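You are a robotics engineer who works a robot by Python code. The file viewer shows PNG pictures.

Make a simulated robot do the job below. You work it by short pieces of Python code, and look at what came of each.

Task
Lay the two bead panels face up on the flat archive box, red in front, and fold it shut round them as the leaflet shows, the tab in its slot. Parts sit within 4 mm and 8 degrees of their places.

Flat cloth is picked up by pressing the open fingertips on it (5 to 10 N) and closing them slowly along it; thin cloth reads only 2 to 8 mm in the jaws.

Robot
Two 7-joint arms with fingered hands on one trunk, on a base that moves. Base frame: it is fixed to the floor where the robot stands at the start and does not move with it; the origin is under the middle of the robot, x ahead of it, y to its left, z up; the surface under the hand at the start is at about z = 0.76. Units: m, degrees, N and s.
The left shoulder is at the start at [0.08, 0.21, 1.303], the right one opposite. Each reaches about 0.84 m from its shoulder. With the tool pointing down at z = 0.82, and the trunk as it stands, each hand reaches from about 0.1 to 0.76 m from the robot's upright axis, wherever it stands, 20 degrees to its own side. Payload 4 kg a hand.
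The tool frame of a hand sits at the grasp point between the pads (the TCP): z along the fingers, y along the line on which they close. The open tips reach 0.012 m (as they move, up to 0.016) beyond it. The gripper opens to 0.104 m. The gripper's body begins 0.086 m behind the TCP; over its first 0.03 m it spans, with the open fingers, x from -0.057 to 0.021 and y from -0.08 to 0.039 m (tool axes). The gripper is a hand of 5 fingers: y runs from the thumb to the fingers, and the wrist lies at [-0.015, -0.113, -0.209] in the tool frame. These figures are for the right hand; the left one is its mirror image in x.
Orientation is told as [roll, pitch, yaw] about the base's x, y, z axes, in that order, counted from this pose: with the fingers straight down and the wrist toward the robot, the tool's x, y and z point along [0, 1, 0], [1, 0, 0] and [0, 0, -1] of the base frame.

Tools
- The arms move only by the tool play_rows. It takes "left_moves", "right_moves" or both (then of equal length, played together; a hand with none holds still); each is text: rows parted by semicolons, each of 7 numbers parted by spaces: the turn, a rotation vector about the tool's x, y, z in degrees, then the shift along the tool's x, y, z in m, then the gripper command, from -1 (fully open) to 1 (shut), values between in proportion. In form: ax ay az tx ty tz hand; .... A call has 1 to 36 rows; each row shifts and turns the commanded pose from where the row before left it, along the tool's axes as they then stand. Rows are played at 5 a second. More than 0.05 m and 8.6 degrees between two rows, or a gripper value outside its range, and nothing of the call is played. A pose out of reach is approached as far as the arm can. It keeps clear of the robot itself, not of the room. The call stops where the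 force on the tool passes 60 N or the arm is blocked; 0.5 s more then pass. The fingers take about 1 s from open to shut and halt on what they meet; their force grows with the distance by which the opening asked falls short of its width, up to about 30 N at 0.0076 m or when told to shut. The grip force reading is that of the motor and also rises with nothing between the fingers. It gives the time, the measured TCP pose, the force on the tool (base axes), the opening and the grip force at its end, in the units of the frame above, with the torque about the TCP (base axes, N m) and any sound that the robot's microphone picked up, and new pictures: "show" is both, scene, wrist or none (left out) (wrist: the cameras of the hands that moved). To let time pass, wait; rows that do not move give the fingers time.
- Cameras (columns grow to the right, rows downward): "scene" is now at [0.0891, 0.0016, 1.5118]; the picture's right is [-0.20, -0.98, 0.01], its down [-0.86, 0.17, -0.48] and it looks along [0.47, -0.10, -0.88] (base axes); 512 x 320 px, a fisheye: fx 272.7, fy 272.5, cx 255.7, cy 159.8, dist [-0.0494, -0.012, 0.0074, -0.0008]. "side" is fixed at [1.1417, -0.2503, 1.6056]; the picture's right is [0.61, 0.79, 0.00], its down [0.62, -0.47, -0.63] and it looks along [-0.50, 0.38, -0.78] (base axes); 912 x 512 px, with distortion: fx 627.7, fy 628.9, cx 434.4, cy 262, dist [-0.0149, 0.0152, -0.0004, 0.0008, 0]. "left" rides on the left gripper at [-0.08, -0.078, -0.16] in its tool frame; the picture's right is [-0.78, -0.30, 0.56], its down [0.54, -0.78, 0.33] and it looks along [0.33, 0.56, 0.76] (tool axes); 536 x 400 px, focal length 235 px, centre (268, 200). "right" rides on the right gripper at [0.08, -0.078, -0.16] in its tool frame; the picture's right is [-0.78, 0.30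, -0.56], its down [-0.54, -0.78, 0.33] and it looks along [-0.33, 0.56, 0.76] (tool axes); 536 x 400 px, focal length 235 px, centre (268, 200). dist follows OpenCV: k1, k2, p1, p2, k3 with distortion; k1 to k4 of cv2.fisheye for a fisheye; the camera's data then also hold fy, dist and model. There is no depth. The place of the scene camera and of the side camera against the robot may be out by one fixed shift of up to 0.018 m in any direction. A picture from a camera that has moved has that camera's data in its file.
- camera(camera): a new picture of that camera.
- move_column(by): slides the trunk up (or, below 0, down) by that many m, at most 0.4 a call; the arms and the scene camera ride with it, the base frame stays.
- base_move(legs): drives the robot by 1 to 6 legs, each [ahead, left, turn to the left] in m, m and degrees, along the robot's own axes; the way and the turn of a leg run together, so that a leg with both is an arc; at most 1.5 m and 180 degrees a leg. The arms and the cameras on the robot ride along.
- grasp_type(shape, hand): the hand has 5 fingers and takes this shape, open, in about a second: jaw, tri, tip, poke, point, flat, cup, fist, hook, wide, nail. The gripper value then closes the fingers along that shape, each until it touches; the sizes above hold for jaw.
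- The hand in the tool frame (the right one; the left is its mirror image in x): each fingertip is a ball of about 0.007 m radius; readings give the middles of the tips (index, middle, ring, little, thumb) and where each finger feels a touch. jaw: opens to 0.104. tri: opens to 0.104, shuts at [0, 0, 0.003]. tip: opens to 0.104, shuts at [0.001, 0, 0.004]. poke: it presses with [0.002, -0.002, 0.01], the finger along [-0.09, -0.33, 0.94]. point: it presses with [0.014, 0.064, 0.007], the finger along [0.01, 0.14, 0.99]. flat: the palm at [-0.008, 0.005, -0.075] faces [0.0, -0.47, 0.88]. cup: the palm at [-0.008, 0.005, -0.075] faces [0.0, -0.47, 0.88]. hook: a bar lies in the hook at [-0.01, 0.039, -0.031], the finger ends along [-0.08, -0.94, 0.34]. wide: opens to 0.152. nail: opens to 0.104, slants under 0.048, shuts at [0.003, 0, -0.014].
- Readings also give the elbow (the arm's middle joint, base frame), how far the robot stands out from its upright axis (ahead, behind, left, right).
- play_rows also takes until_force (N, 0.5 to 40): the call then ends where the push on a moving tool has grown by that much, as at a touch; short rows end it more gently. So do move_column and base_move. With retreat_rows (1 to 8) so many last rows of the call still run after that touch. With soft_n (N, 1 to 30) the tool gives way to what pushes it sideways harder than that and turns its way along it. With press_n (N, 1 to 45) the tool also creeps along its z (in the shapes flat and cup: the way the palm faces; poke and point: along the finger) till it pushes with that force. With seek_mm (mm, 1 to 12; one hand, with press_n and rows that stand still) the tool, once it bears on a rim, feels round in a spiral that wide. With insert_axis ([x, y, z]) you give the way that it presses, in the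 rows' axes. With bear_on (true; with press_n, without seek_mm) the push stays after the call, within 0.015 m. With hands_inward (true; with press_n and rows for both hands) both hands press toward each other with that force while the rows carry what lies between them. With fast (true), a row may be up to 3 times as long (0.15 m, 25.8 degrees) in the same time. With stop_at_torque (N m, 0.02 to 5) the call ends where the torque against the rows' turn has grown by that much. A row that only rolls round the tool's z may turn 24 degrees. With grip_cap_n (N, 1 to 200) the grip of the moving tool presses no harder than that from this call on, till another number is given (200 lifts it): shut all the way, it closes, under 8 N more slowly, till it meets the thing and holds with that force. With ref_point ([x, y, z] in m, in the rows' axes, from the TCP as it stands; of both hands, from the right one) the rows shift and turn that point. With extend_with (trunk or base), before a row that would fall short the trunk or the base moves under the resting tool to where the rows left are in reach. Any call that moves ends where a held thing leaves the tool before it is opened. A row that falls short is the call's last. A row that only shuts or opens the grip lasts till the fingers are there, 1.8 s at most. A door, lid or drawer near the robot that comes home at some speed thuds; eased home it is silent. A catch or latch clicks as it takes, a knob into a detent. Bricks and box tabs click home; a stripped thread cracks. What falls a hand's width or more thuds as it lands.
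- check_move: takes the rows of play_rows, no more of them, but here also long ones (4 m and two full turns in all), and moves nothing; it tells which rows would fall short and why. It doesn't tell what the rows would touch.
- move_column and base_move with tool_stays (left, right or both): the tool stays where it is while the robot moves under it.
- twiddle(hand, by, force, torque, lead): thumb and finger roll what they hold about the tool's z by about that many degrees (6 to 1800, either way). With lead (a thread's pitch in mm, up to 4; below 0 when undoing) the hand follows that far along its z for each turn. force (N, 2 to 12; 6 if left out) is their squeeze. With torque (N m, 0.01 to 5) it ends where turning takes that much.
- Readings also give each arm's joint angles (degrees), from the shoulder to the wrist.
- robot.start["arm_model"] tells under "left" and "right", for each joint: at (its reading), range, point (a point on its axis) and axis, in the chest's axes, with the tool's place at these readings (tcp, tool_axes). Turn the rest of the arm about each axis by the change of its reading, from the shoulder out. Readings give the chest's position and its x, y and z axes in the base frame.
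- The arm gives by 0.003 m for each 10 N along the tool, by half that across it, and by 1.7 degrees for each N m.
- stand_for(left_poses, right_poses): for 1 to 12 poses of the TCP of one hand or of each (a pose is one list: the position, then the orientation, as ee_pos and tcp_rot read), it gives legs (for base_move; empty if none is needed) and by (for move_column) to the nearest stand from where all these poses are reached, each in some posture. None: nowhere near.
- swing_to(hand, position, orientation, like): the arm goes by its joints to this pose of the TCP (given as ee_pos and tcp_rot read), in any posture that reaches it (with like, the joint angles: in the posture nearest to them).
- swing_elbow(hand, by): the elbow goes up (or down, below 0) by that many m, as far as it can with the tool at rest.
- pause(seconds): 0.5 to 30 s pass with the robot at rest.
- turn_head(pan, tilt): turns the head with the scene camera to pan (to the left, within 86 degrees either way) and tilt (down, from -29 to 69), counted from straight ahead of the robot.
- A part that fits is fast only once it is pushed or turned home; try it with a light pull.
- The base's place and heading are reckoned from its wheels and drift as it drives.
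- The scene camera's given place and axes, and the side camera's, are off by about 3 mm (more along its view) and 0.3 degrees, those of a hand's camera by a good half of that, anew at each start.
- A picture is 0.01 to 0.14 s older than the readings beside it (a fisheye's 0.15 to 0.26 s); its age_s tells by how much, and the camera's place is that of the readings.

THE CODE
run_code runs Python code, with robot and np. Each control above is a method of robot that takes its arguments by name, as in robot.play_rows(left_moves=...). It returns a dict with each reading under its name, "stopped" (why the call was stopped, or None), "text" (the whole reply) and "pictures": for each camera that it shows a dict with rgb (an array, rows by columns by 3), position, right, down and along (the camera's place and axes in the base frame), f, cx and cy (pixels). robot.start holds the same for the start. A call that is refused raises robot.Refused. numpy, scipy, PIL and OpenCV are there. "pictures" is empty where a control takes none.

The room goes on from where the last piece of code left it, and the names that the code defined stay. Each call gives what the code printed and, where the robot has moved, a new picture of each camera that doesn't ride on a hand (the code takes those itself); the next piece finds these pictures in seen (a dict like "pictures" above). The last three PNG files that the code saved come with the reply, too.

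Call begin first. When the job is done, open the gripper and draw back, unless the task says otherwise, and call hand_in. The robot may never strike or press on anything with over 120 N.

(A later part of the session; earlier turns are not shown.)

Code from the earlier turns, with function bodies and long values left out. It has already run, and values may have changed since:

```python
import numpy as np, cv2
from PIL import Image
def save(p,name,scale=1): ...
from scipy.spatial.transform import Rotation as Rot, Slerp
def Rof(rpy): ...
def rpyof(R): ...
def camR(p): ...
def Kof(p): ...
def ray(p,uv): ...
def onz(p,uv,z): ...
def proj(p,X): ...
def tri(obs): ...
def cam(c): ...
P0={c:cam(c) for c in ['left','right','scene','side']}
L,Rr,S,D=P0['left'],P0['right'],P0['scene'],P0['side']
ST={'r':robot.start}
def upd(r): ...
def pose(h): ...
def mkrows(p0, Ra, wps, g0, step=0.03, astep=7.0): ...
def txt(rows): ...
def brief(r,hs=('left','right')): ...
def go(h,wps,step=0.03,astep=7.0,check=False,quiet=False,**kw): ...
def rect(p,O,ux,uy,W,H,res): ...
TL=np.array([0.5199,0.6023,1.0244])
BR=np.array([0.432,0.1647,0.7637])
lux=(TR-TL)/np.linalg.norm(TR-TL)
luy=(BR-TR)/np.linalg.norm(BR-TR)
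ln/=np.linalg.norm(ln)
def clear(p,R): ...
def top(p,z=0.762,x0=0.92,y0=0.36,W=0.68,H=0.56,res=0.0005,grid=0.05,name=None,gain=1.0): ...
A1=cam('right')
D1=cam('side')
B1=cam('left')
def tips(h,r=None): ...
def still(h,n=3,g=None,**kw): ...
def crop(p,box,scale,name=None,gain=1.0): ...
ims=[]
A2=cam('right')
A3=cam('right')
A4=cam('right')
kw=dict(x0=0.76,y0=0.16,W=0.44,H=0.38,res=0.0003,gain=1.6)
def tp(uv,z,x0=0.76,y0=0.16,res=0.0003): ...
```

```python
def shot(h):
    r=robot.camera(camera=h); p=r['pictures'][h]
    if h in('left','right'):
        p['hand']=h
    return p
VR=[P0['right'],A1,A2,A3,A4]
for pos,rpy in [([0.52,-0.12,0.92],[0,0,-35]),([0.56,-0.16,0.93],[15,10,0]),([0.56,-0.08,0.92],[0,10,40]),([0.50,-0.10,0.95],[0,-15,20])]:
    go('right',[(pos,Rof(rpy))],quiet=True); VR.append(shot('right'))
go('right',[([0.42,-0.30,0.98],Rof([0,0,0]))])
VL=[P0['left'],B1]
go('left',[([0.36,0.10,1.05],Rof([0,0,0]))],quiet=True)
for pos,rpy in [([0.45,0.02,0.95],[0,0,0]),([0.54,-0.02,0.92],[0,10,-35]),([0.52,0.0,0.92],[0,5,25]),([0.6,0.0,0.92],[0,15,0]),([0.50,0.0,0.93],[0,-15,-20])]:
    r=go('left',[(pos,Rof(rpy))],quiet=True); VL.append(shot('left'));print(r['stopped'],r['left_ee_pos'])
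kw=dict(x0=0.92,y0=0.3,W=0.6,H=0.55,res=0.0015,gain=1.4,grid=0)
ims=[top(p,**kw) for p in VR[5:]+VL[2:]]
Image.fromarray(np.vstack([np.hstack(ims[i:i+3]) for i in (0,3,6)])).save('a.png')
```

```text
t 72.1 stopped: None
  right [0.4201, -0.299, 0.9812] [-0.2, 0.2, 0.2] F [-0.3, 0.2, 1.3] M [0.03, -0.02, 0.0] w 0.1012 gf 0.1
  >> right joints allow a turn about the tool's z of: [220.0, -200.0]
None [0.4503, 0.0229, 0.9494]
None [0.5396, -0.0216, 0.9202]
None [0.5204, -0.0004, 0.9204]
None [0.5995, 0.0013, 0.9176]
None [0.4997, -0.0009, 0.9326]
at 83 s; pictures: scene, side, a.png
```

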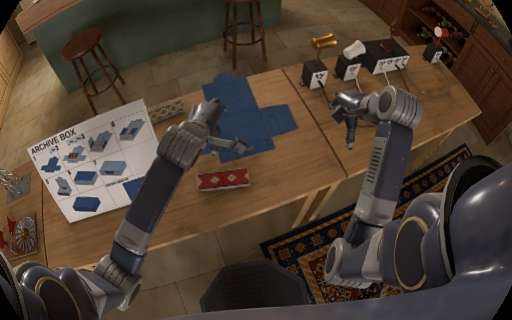

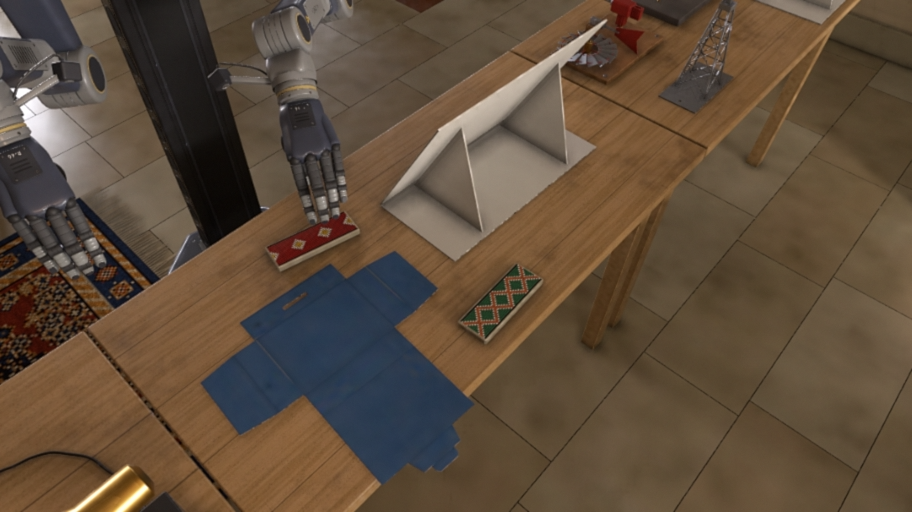

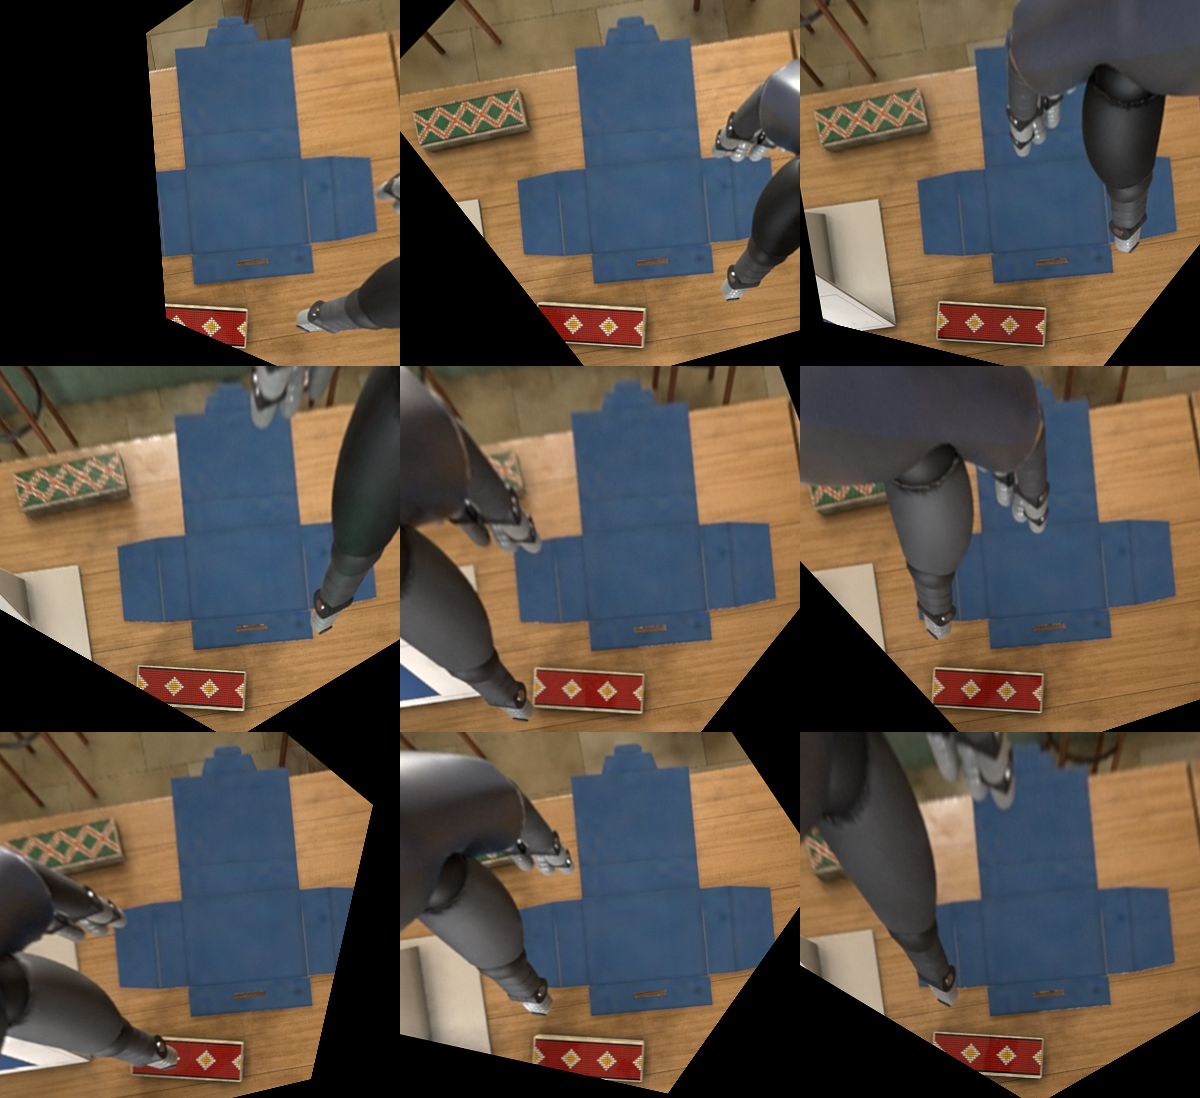

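```python
from scipy.optimize import least_squares
def t1(u,v): return [0.92-v*0.0005,0.36-u*0.0005,0.762]
LM=[t1(*q) for q in [(622,150),(971,120),(654,514),(1003,480),(450,548),(469,770),(1212,479),(1231,702),(673,768),(1032,735),(680,858),(1040,825),(811,799),(901,790)]]
LM+=[[0.431,0.049,0.7745],[0.428,-0.002,0.7745]]
LM=np.array(LM)
def feat(im):
    a=im.astype(np.float32)+5; return (a[...,2]-a[...,0])/(a[...,2]+a[...,0])
def patch(p,X,h,res=0.0003): return rect(p,[X[0]+h,X[1]+h,X[2]],[0,-1,0],[-1,0,0],2*h+1e-6,2*h+1e-6,res)
views=[('right',p) for p in VR]+[('left',p) for p in VL]+[('side',D1),('scene',P0['scene']),('scene',seen['scene'])]
obs=[]
for j,X in enumerate(LM):
    if j>=14:
        X=LM[j]=np.array([[0.4361,0.0363,0.7711],[0.4333,-0.015,0.7712]][j-14]); T=patch(A4,X,0.015)[...,1].astype(np.float32); f=lambda a:a[...,1].astype(np.float32)
    else:
        T=feat(patch(D1,X,0.012)); f=feat
    for i,(k,p) in enumerate(views):
        im=patch(p,X,0.033)
        m=cv2.matchTemplate(f(im),T,cv2.TM_CCOEFF_NORMED); _,s,_,l=cv2.minMaxLoc(m)
        c=(np.array(m.shape[::-1])-1)/2; d=(np.array(l)-c)*0.0003
        sub=im[l[1]:l[1]+T.shape[0],l[0]:l[0]+T.shape[1]]
        if s>(0.93 if j<12 else 0.8) and sub.sum(2).min()>0:
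            obs.append((i,j,proj(p,X+np.array([-d[1],-d[0],0]))[0]))
print(len(obs),[sum(o[0]==i for o in obs) for i in range(len(views))])
def corr(p,v):
    q=dict(p); Rc=camR(p); q['position']=np.array(p['position'])+Rc@v[:3]
    Rn=Rc@Rot.from_rotvec(v[3:]).as_matrix(); q['right'],q['down'],q['along']=Rn.T; return q
names=['right','left','side','scene']
def resid(x):
    C={n:x[6*i:6*i+6] for i,n in enumerate(names)}; X=x[24:].reshape(-1,3)
    V=[corr(p,C[k]) for k,p in views]
    PR=[proj(v,X) for v in V]
    r=[PR[i][j]-uv for i,j,uv in obs]
    pri=[C['right'][:3]/0.003,C['left'][:3]/0.003,C['right'][3:]/0.004,C['left'][3:]/0.004,C['side'][:3]/0.012,C['side'][3:]/0.006,C['scene'][:3]/0.012,C['scene'][3:]/0.006,(X[:14,2]-0.762)/0.0007]
    return np.concatenate([np.concatenate(r)/0.5]+pri)
sol=least_squares(resid,np.concatenate([np.zeros(24),LM.ravel()]),loss='soft_l1',x_scale=0.001)
CAL={n:sol.x[6*i:6*i+6] for i,n in enumerate(names)}; print(CAL)
LMX=sol.x[24:].reshape(-1,3); print(LMX)
rr=resid(sol.x)[:2*len(obs)].reshape(-1,2)*0.5
print([round(float(np.sqrt((rr[[o[0]==i for o in obs]]**2).mean())),2) for i in range(len(views))])
```

```text
239 [16, 11, 12, 10, 11, 12, 14, 13, 13, 5, 12, 15, 14, 12, 14, 12, 16, 16, 11]
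{'right': array([ 0.0009, -0.0013, -0.0028, -0.0001, -0.0014,  0.0007]), 'left': array([ 0.0027, -0.0005,  0.0014,  0.0035, -0.0001, -0.0009]), 'side': array([-0.0035,  0.0077, -0.0085,  0.0005,  0.0002,  0.0003]), 'scene': array([ 0.0117, -0.0025, -0.0071, -0.0038,  0.    ,  0.0025])}
[[ 0.8509  0.0401  0.762 ]
 [ 0.8663 -0.1348  0.7623]
 [ 0.6683  0.0246  0.7614]
 [ 0.6851 -0.1501  0.7611]
 [ 0.6514  0.127   0.7619]
 [ 0.5396  0.1177  0.762 ]
 [ 0.686  -0.2551  0.7618]
 [ 0.5738 -0.2645  0.7621]
 [ 0.5407  0.0154  0.7617]
 [ 0.5578 -0.1651  0.7618]
 [ 0.4955  0.0114  0.7618]
 [ 0.5122 -0.1693  0.7618]
 [ 0.5258 -0.054   0.7615]
 [ 0.5302 -0.0993  0.7616]
 [ 0.4354  0.0372  0.7732]
 [ 0.4326 -0.0142  0.773 ]]
[0.36, 0.45, 0.52, 5.42, 0.59, 0.54, 0.25, 0.27, 0.25, 0.6, 0.28, 0.57, 3.76, 0.32, 3.41, 0.6, 0.15, 0.3, 0.27]
at 83 s; pictures: none, as the robot has not moved
```

```python
def cam(c): return corr(robot.camera(camera=c)['pictures'][c],CAL[c])
def sc(c): return corr(seen[c],CAL[c])
ZT=0.761
BOX={'c':np.array([0.6127,-0.0690]),'yaw':5.12}
def Rz(a): return Rot.from_euler('z',a,degrees=True).as_matrix()
def B(u,v,h=0.0): return np.array([BOX['c'][0],BOX['c'][1],ZT])+Rz(BOX['yaw'])@np.array([u,v,h])
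def toB(X): return (np.array(X)-B(0,0,0))@Rz(BOX['yaw'])
def btop(p,h=0.001,u0=0.30,v0=0.21,W=0.42,H=0.43,res=0.0003,name=None,gain=1.5,grid=0.02):
    Rb=Rz(BOX['yaw']); im=rect(p,B(u0,v0,h),-Rb[:,1],-Rb[:,0],W,H,res)
    im=np.ascontiguousarray(np.clip(im.astype(float)*gain,0,255).astype(np.uint8))
    if grid:
        us=np.arange(np.ceil((u0-H)/grid),np.floor(u0/grid)+1)*grid; vs=np.arange(np.ceil((v0-W)/grid),np.floor(v0/grid)+1)*grid
        for u in us:
            r_=int(round((u0-u)/res)); cv2.putText(im,'%d'%round(u*1000),(2,r_+4),0,0.4,(255,255,0),1)
            for v in vs: cv2.drawMarker(im,(int(round((v0-v)/res)),r_),(255,255,0),cv2.MARKER_CROSS,5,1)
        for v in vs: cv2.putText(im,'%d'%round(v*1000),(int(round((v0-v)/res))-10,12),0,0.4,(255,255,0),1)
    if name: Image.fromarray(im).save(name)
    return im
btop(corr(VL[5],CAL['left']),name='a.png'); btop(corr(VR[6],CAL['right']),name='b.png')
top(corr(VR[7],CAL['right']),z=0.773,x0=0.82,y0=0.3,W=0.4,H=0.44,res=0.0003,name='c.png',gain=1.4)
```

```text
at 83 s; pictures: a.png, b.png, c.png
```

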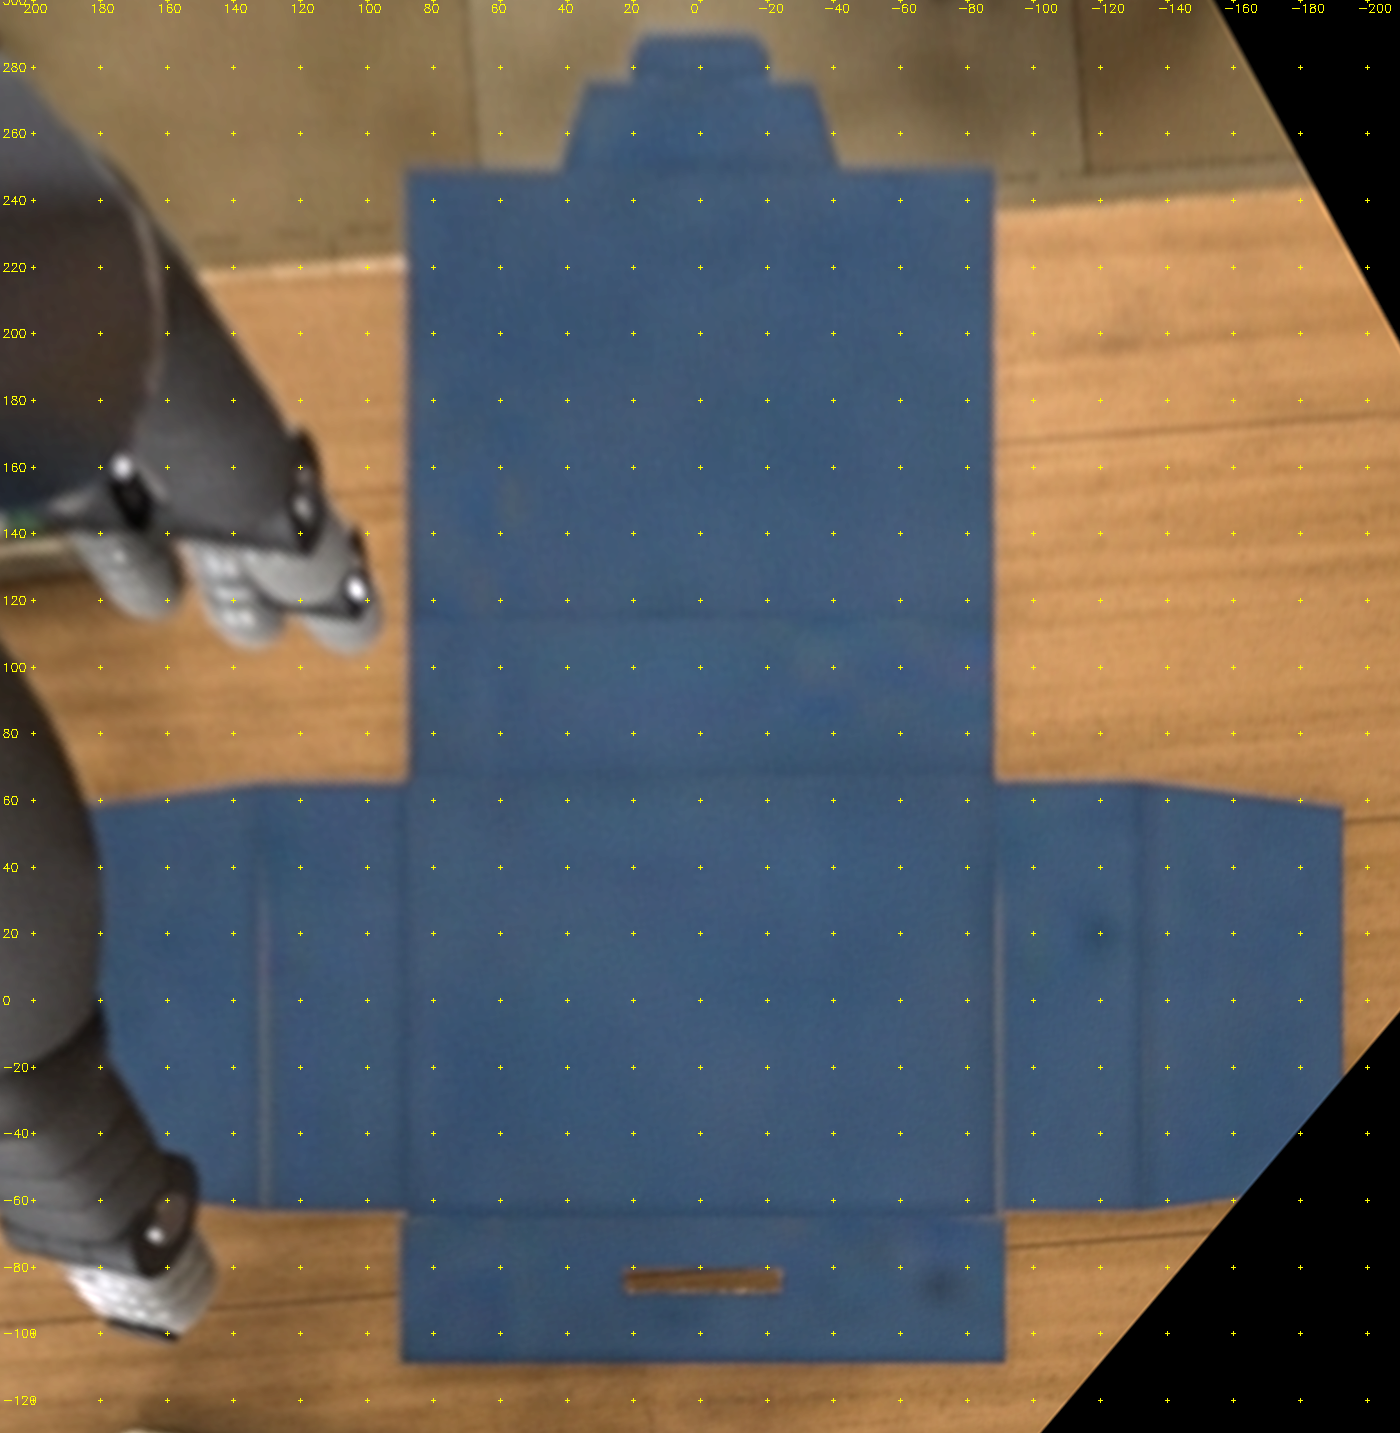

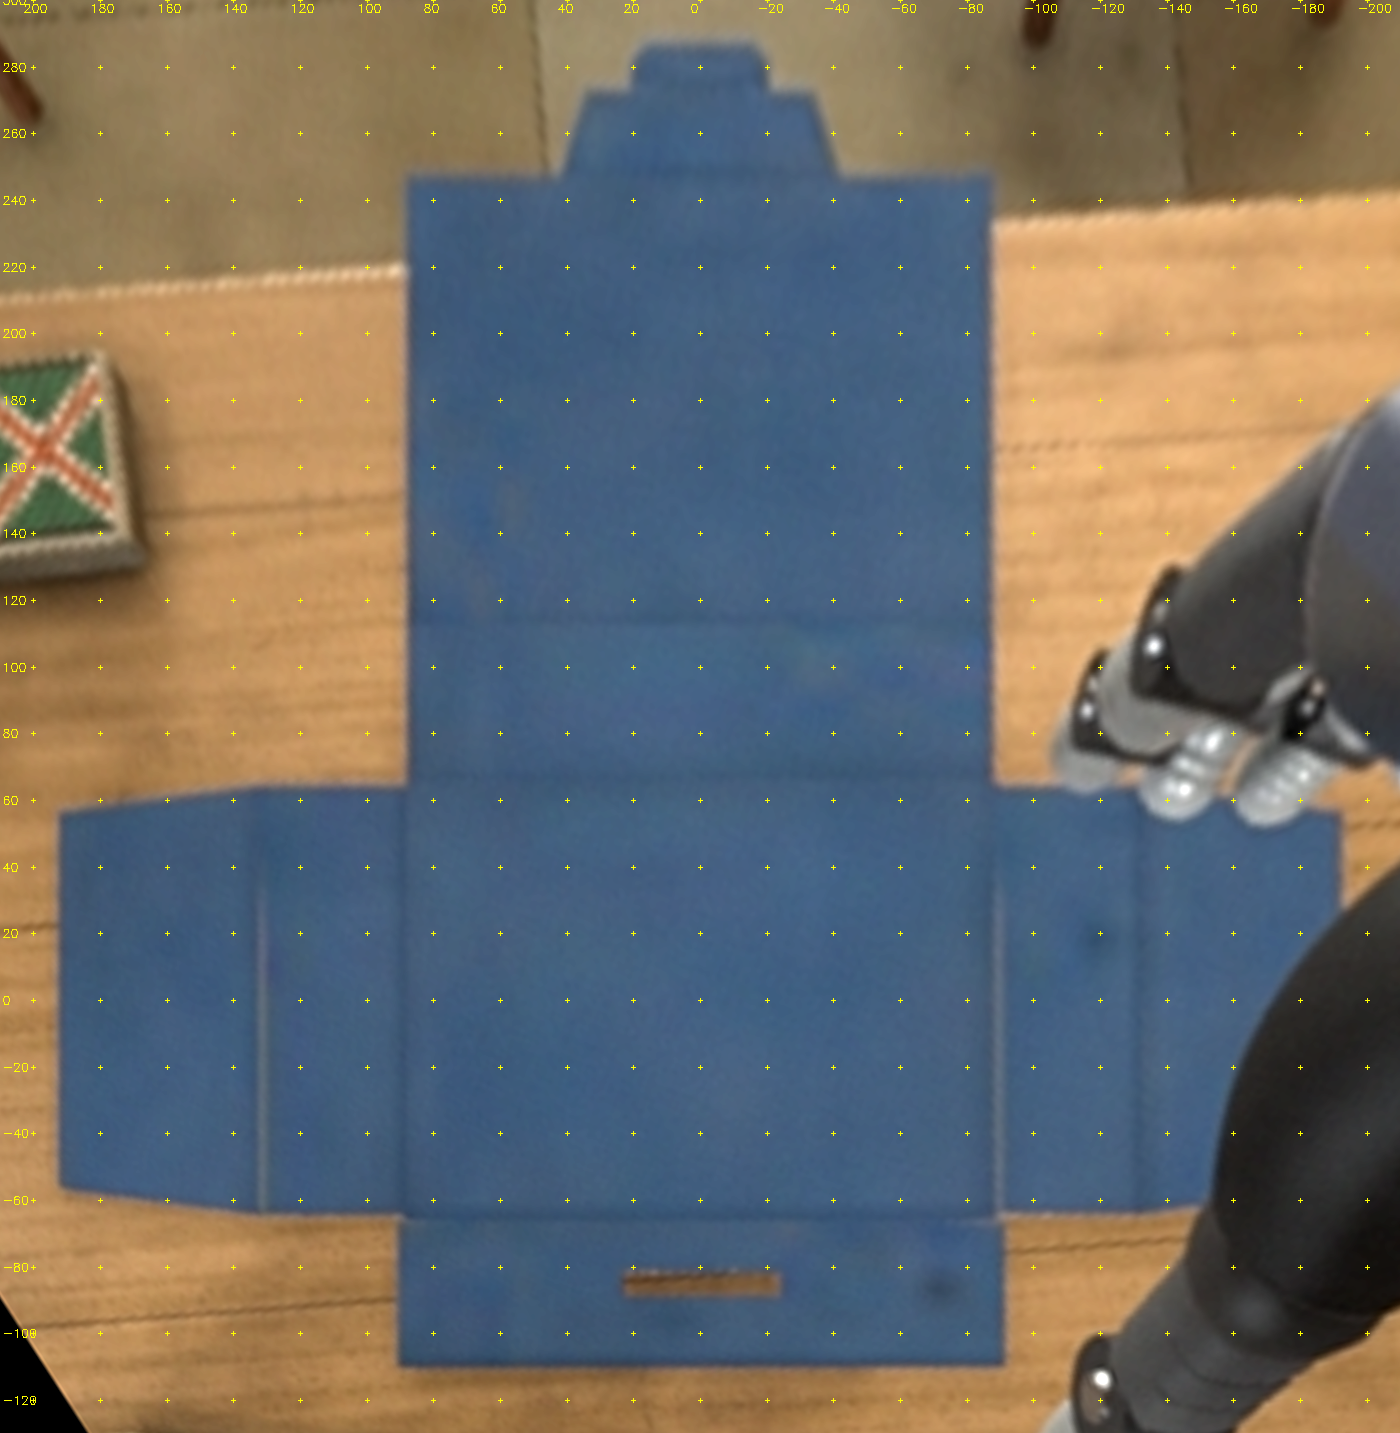

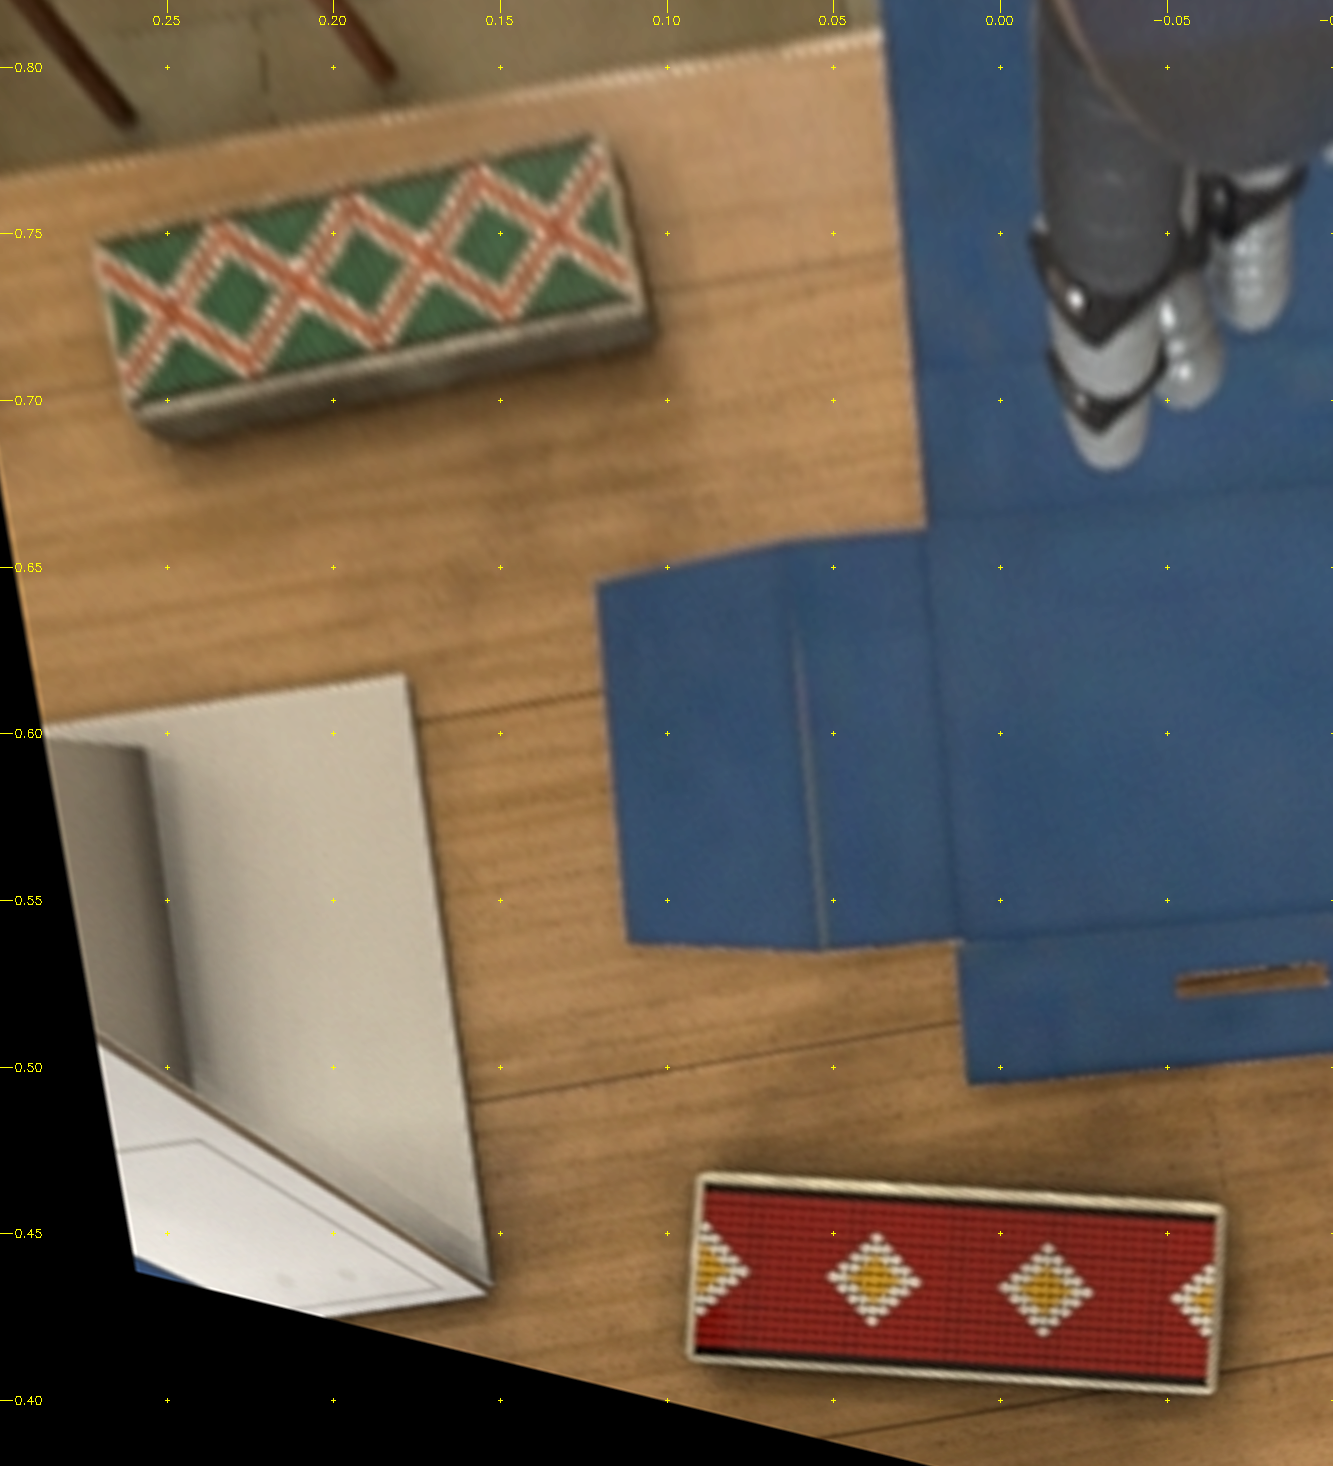

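```python
BOX['c']=np.array([0.6136,-0.0689])
go('left',[([0.40,0.05,0.98],Rof([0,0,0])),([0.28,0.25,1.02],Rof([0,0,0]))],quiet=True)
go('right',[([0.45,-0.20,1.0],Rof([0,0,-45]))],quiet=True)
pr=cam('right'); save(pr,'b.png',2)
go('right',[([0.30,-0.28,1.0],Rof([0,0,0]))],quiet=True)
ps=cam('scene')
top(ps,z=0.761,x0=1.0,y0=0.5,W=1.3,H=0.9,res=0.001,name='a.png',gain=1.4,grid=0.1)
save(ps,'c.png',2.5)
```

```text
at 90 s; pictures: scene, side, b.png, a.png, c.png
```

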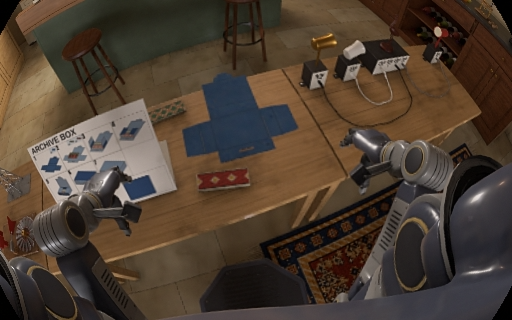

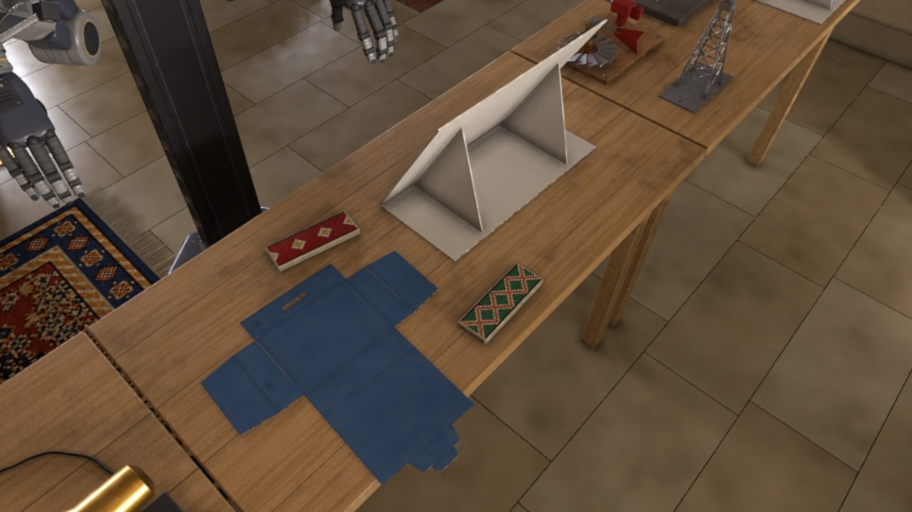

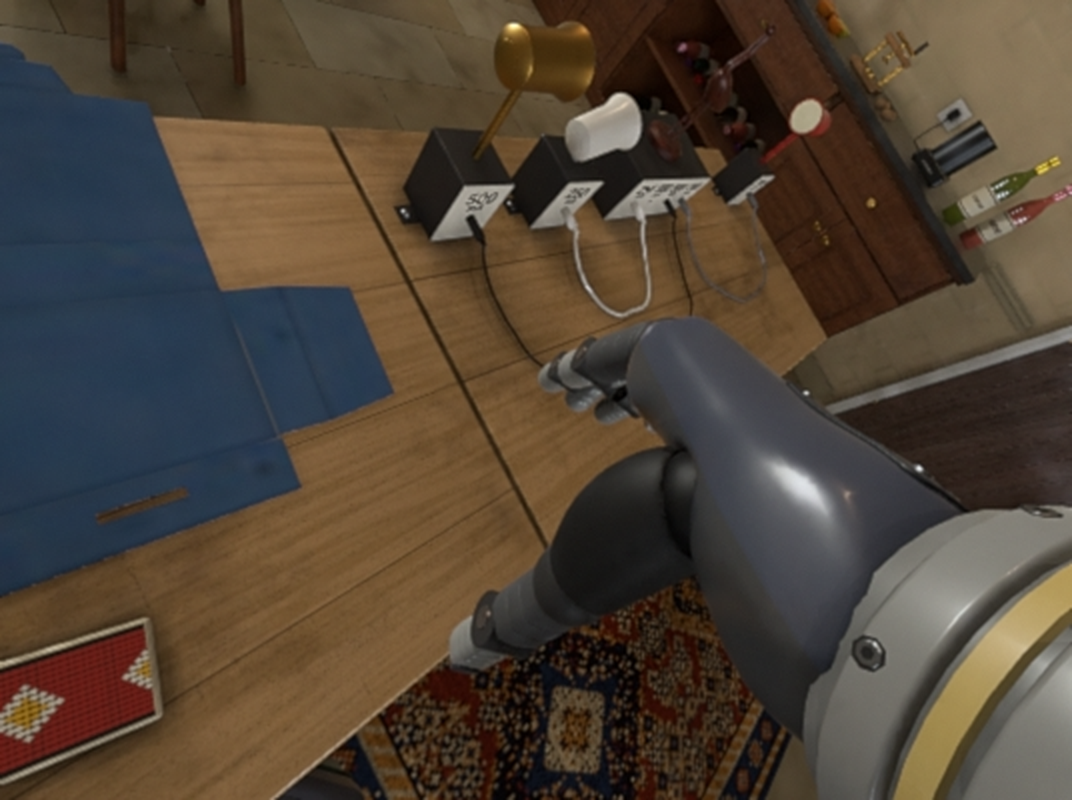

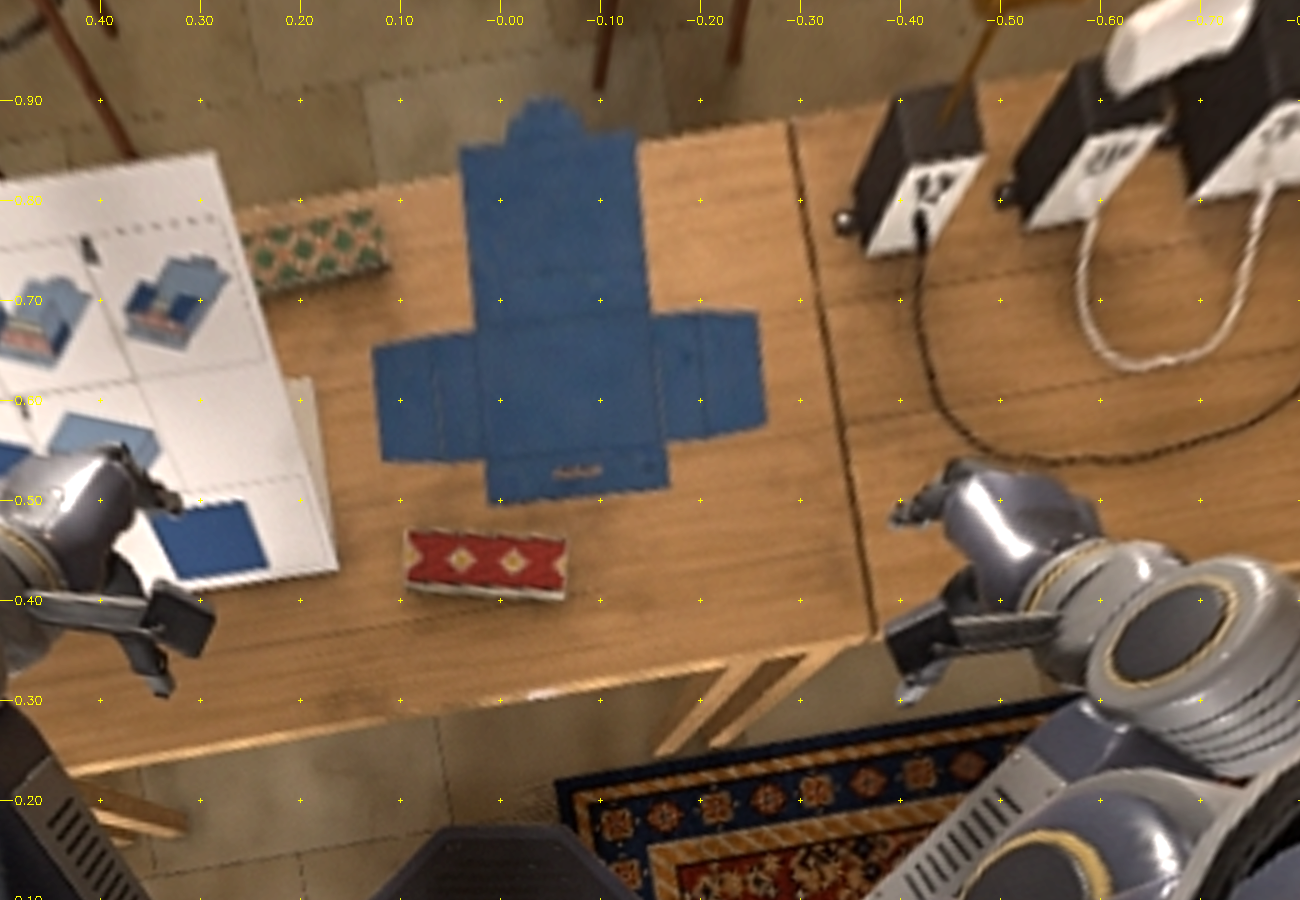

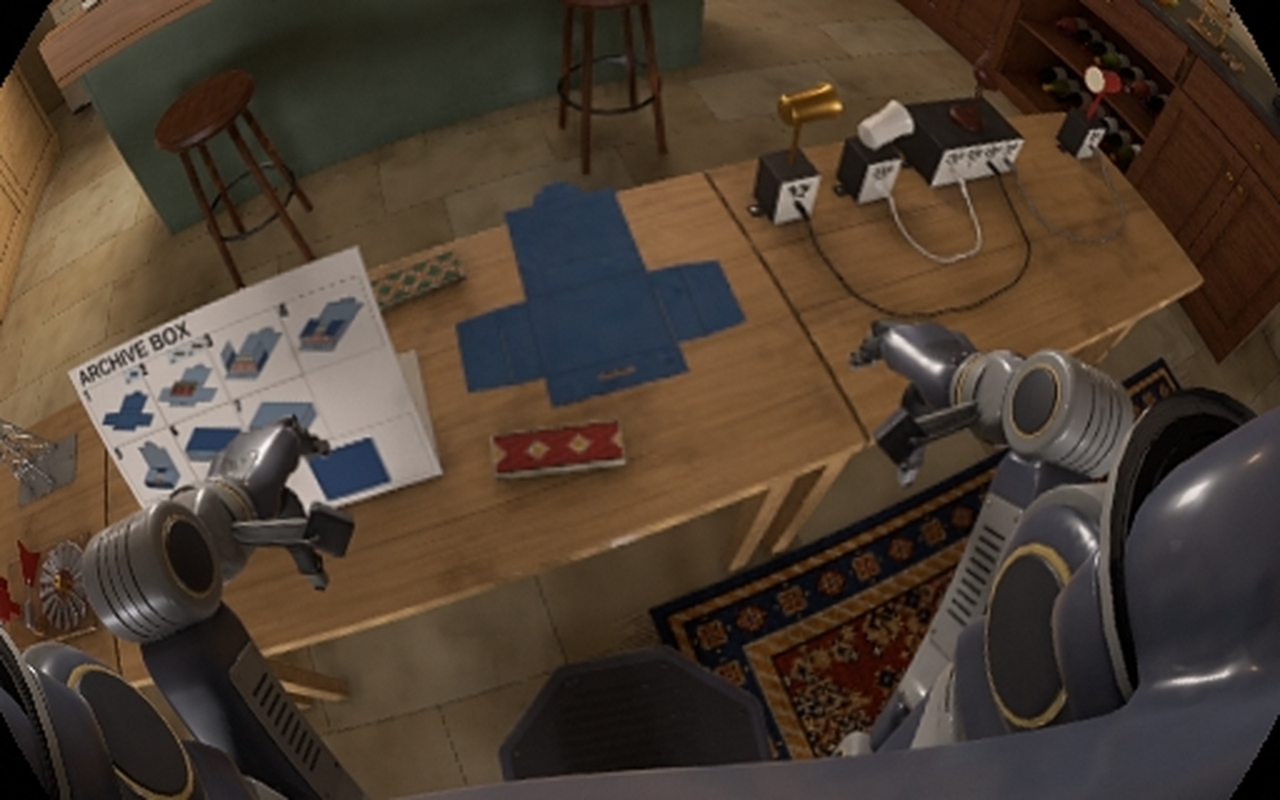

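```python
def leafpt(u,v): return TL+lux*u*0.0003+luy*v*0.0003
def align(a,b):
    a=a/np.linalg.norm(a);b=b/np.linalg.norm(b);c=np.cross(a,b)
    return Rot.from_rotvec(c/np.linalg.norm(c)*np.arctan2(np.linalg.norm(c),a@b)).as_matrix()
d=np.array([-0.62,0.75,1.2]);d/=np.linalg.norm(d)
Rl=align(Rof([0,-15,0])@d,-ln)@Rof([0,-15,0])
fist=np.array([[x,y,z] for x in(-0.028,0.058) for y in(-0.052,0.041) for z in(-0.129,-0.012)])
cands={}
for nm,uv in [('3',(830,270)),('2',(550,270)),('4',(1160,270))]:
    c=leafpt(*uv)+ln*0.155; p=c-Rl@np.array([-0.08,-0.078,-0.16]); cands[nm]=p
    print(p,rpyof(Rl),((fist@Rl.T+p-BR)@ln).min(),(Rl@np.array([0.015,-0.113,-0.209])+p))
upd(robot.grasp_type(shape='fist',hand='left'))
go('left',[(cands['3']+ln*0.08,Rl),(cands['3'],Rl),(cands['2'],Rl),(cands['4'],Rl)],check=True)
```

```text
[0.4668 0.4896 0.9547] [ 15.0292 -30.3425  20.2616] 0.003144891206185853 [0.2916 0.3826 1.0751]
[0.4552 0.5728 0.9545] [ 15.0292 -30.3425  20.2616] 0.003144891206185598 [0.2799 0.4658 1.0749]
[0.4806 0.3916 0.9549] [ 15.0292 -30.3425  20.2616] 0.003144891206185792 [0.3054 0.2846 1.0754]
every row is in reach
left fingertips at the last pose, as now bent (base frame): [[0.458, 0.362, 0.995], [0.45, 0.375, 0.996], [0.439, 0.384, 1.005], [0.432, 0.393, 1.009], [0.499, 0.37, 0.976]]
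at 92 s; pictures: scene, side
```

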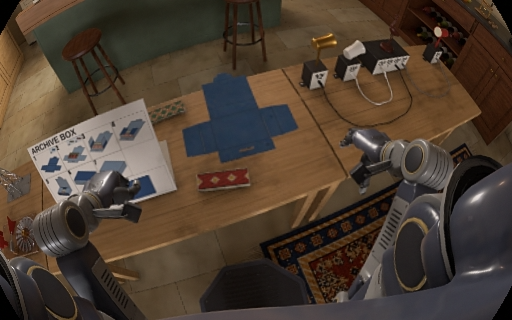

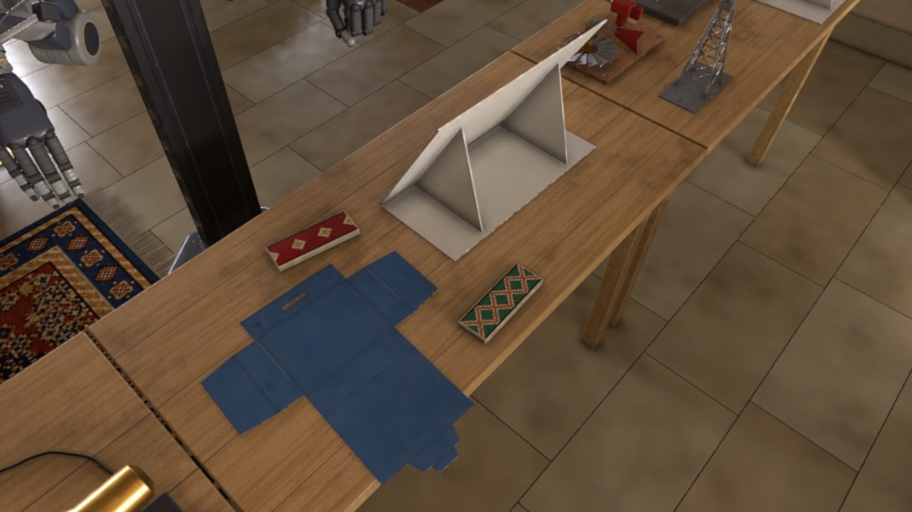

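```python
Lc,Sc,Dc,Rc_=corr(L,CAL['left']),corr(S,CAL['scene']),corr(D,CAL['side']),corr(Rr,CAL['right'])
TR2=tri([(Lc,(365,177)),(Sc,(143.5,99)),(Dc,(438,131))]);BR2=tri([(Lc,(479.5,321)),(Sc,(176.5,189.5)),(Dc,(383,205)),(Rc_,(13,187))]);TL2=tri([(Sc,(27,148)),(Dc,(607,20))])
print(TR2,BR2,TL2,[(q[0]-BR)@ln for q in (TR2,BR2,TL2)])
LV={}
go('left',[(cands['4']+ln*0.09,Rl)],quiet=True)
for nm in ['4','3','2']:
    r=go('left',[(cands[nm]+ln*0.022,Rl)],step=0.02,quiet=True); LV[nm]=[cam('left') for i in range(3)]
go('left',[(cands['2']+ln*0.09,Rl)],quiet=True)
ims=[]
for nm,u in [('2',380),('3',720),('4',1050)]:
    ims.append(np.mean([rect(p,leafpt(u,100),lux,luy,0.105,0.09,0.0001) for p in LV[nm]],0))
    Image.fromarray(np.clip(ims[-1]*1.4,0,255).astype(np.uint8)).save('l'+nm+'.png')
```

```text
(array([0.5811, 0.1803, 1.0224]), [0.0014664221822872558, 0.0013822846205844778, 0.000302836299106382]) (array([0.4326, 0.1616, 0.7595]), [0.0037600842165875195, 0.0020154748162324477, 0.0038404459324038105, 0.0009830587833326247]) (array([0.5225, 0.5997, 1.0233]), [0.0009973017198578495, 0.0009973017198576797]) [np.float64(-0.003201880125921353), np.float64(-0.0022251278951341356), np.float64(-0.00250212194392366)]
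at 99 s; pictures: scene, side, l2.png, l3.png, l4.png
```

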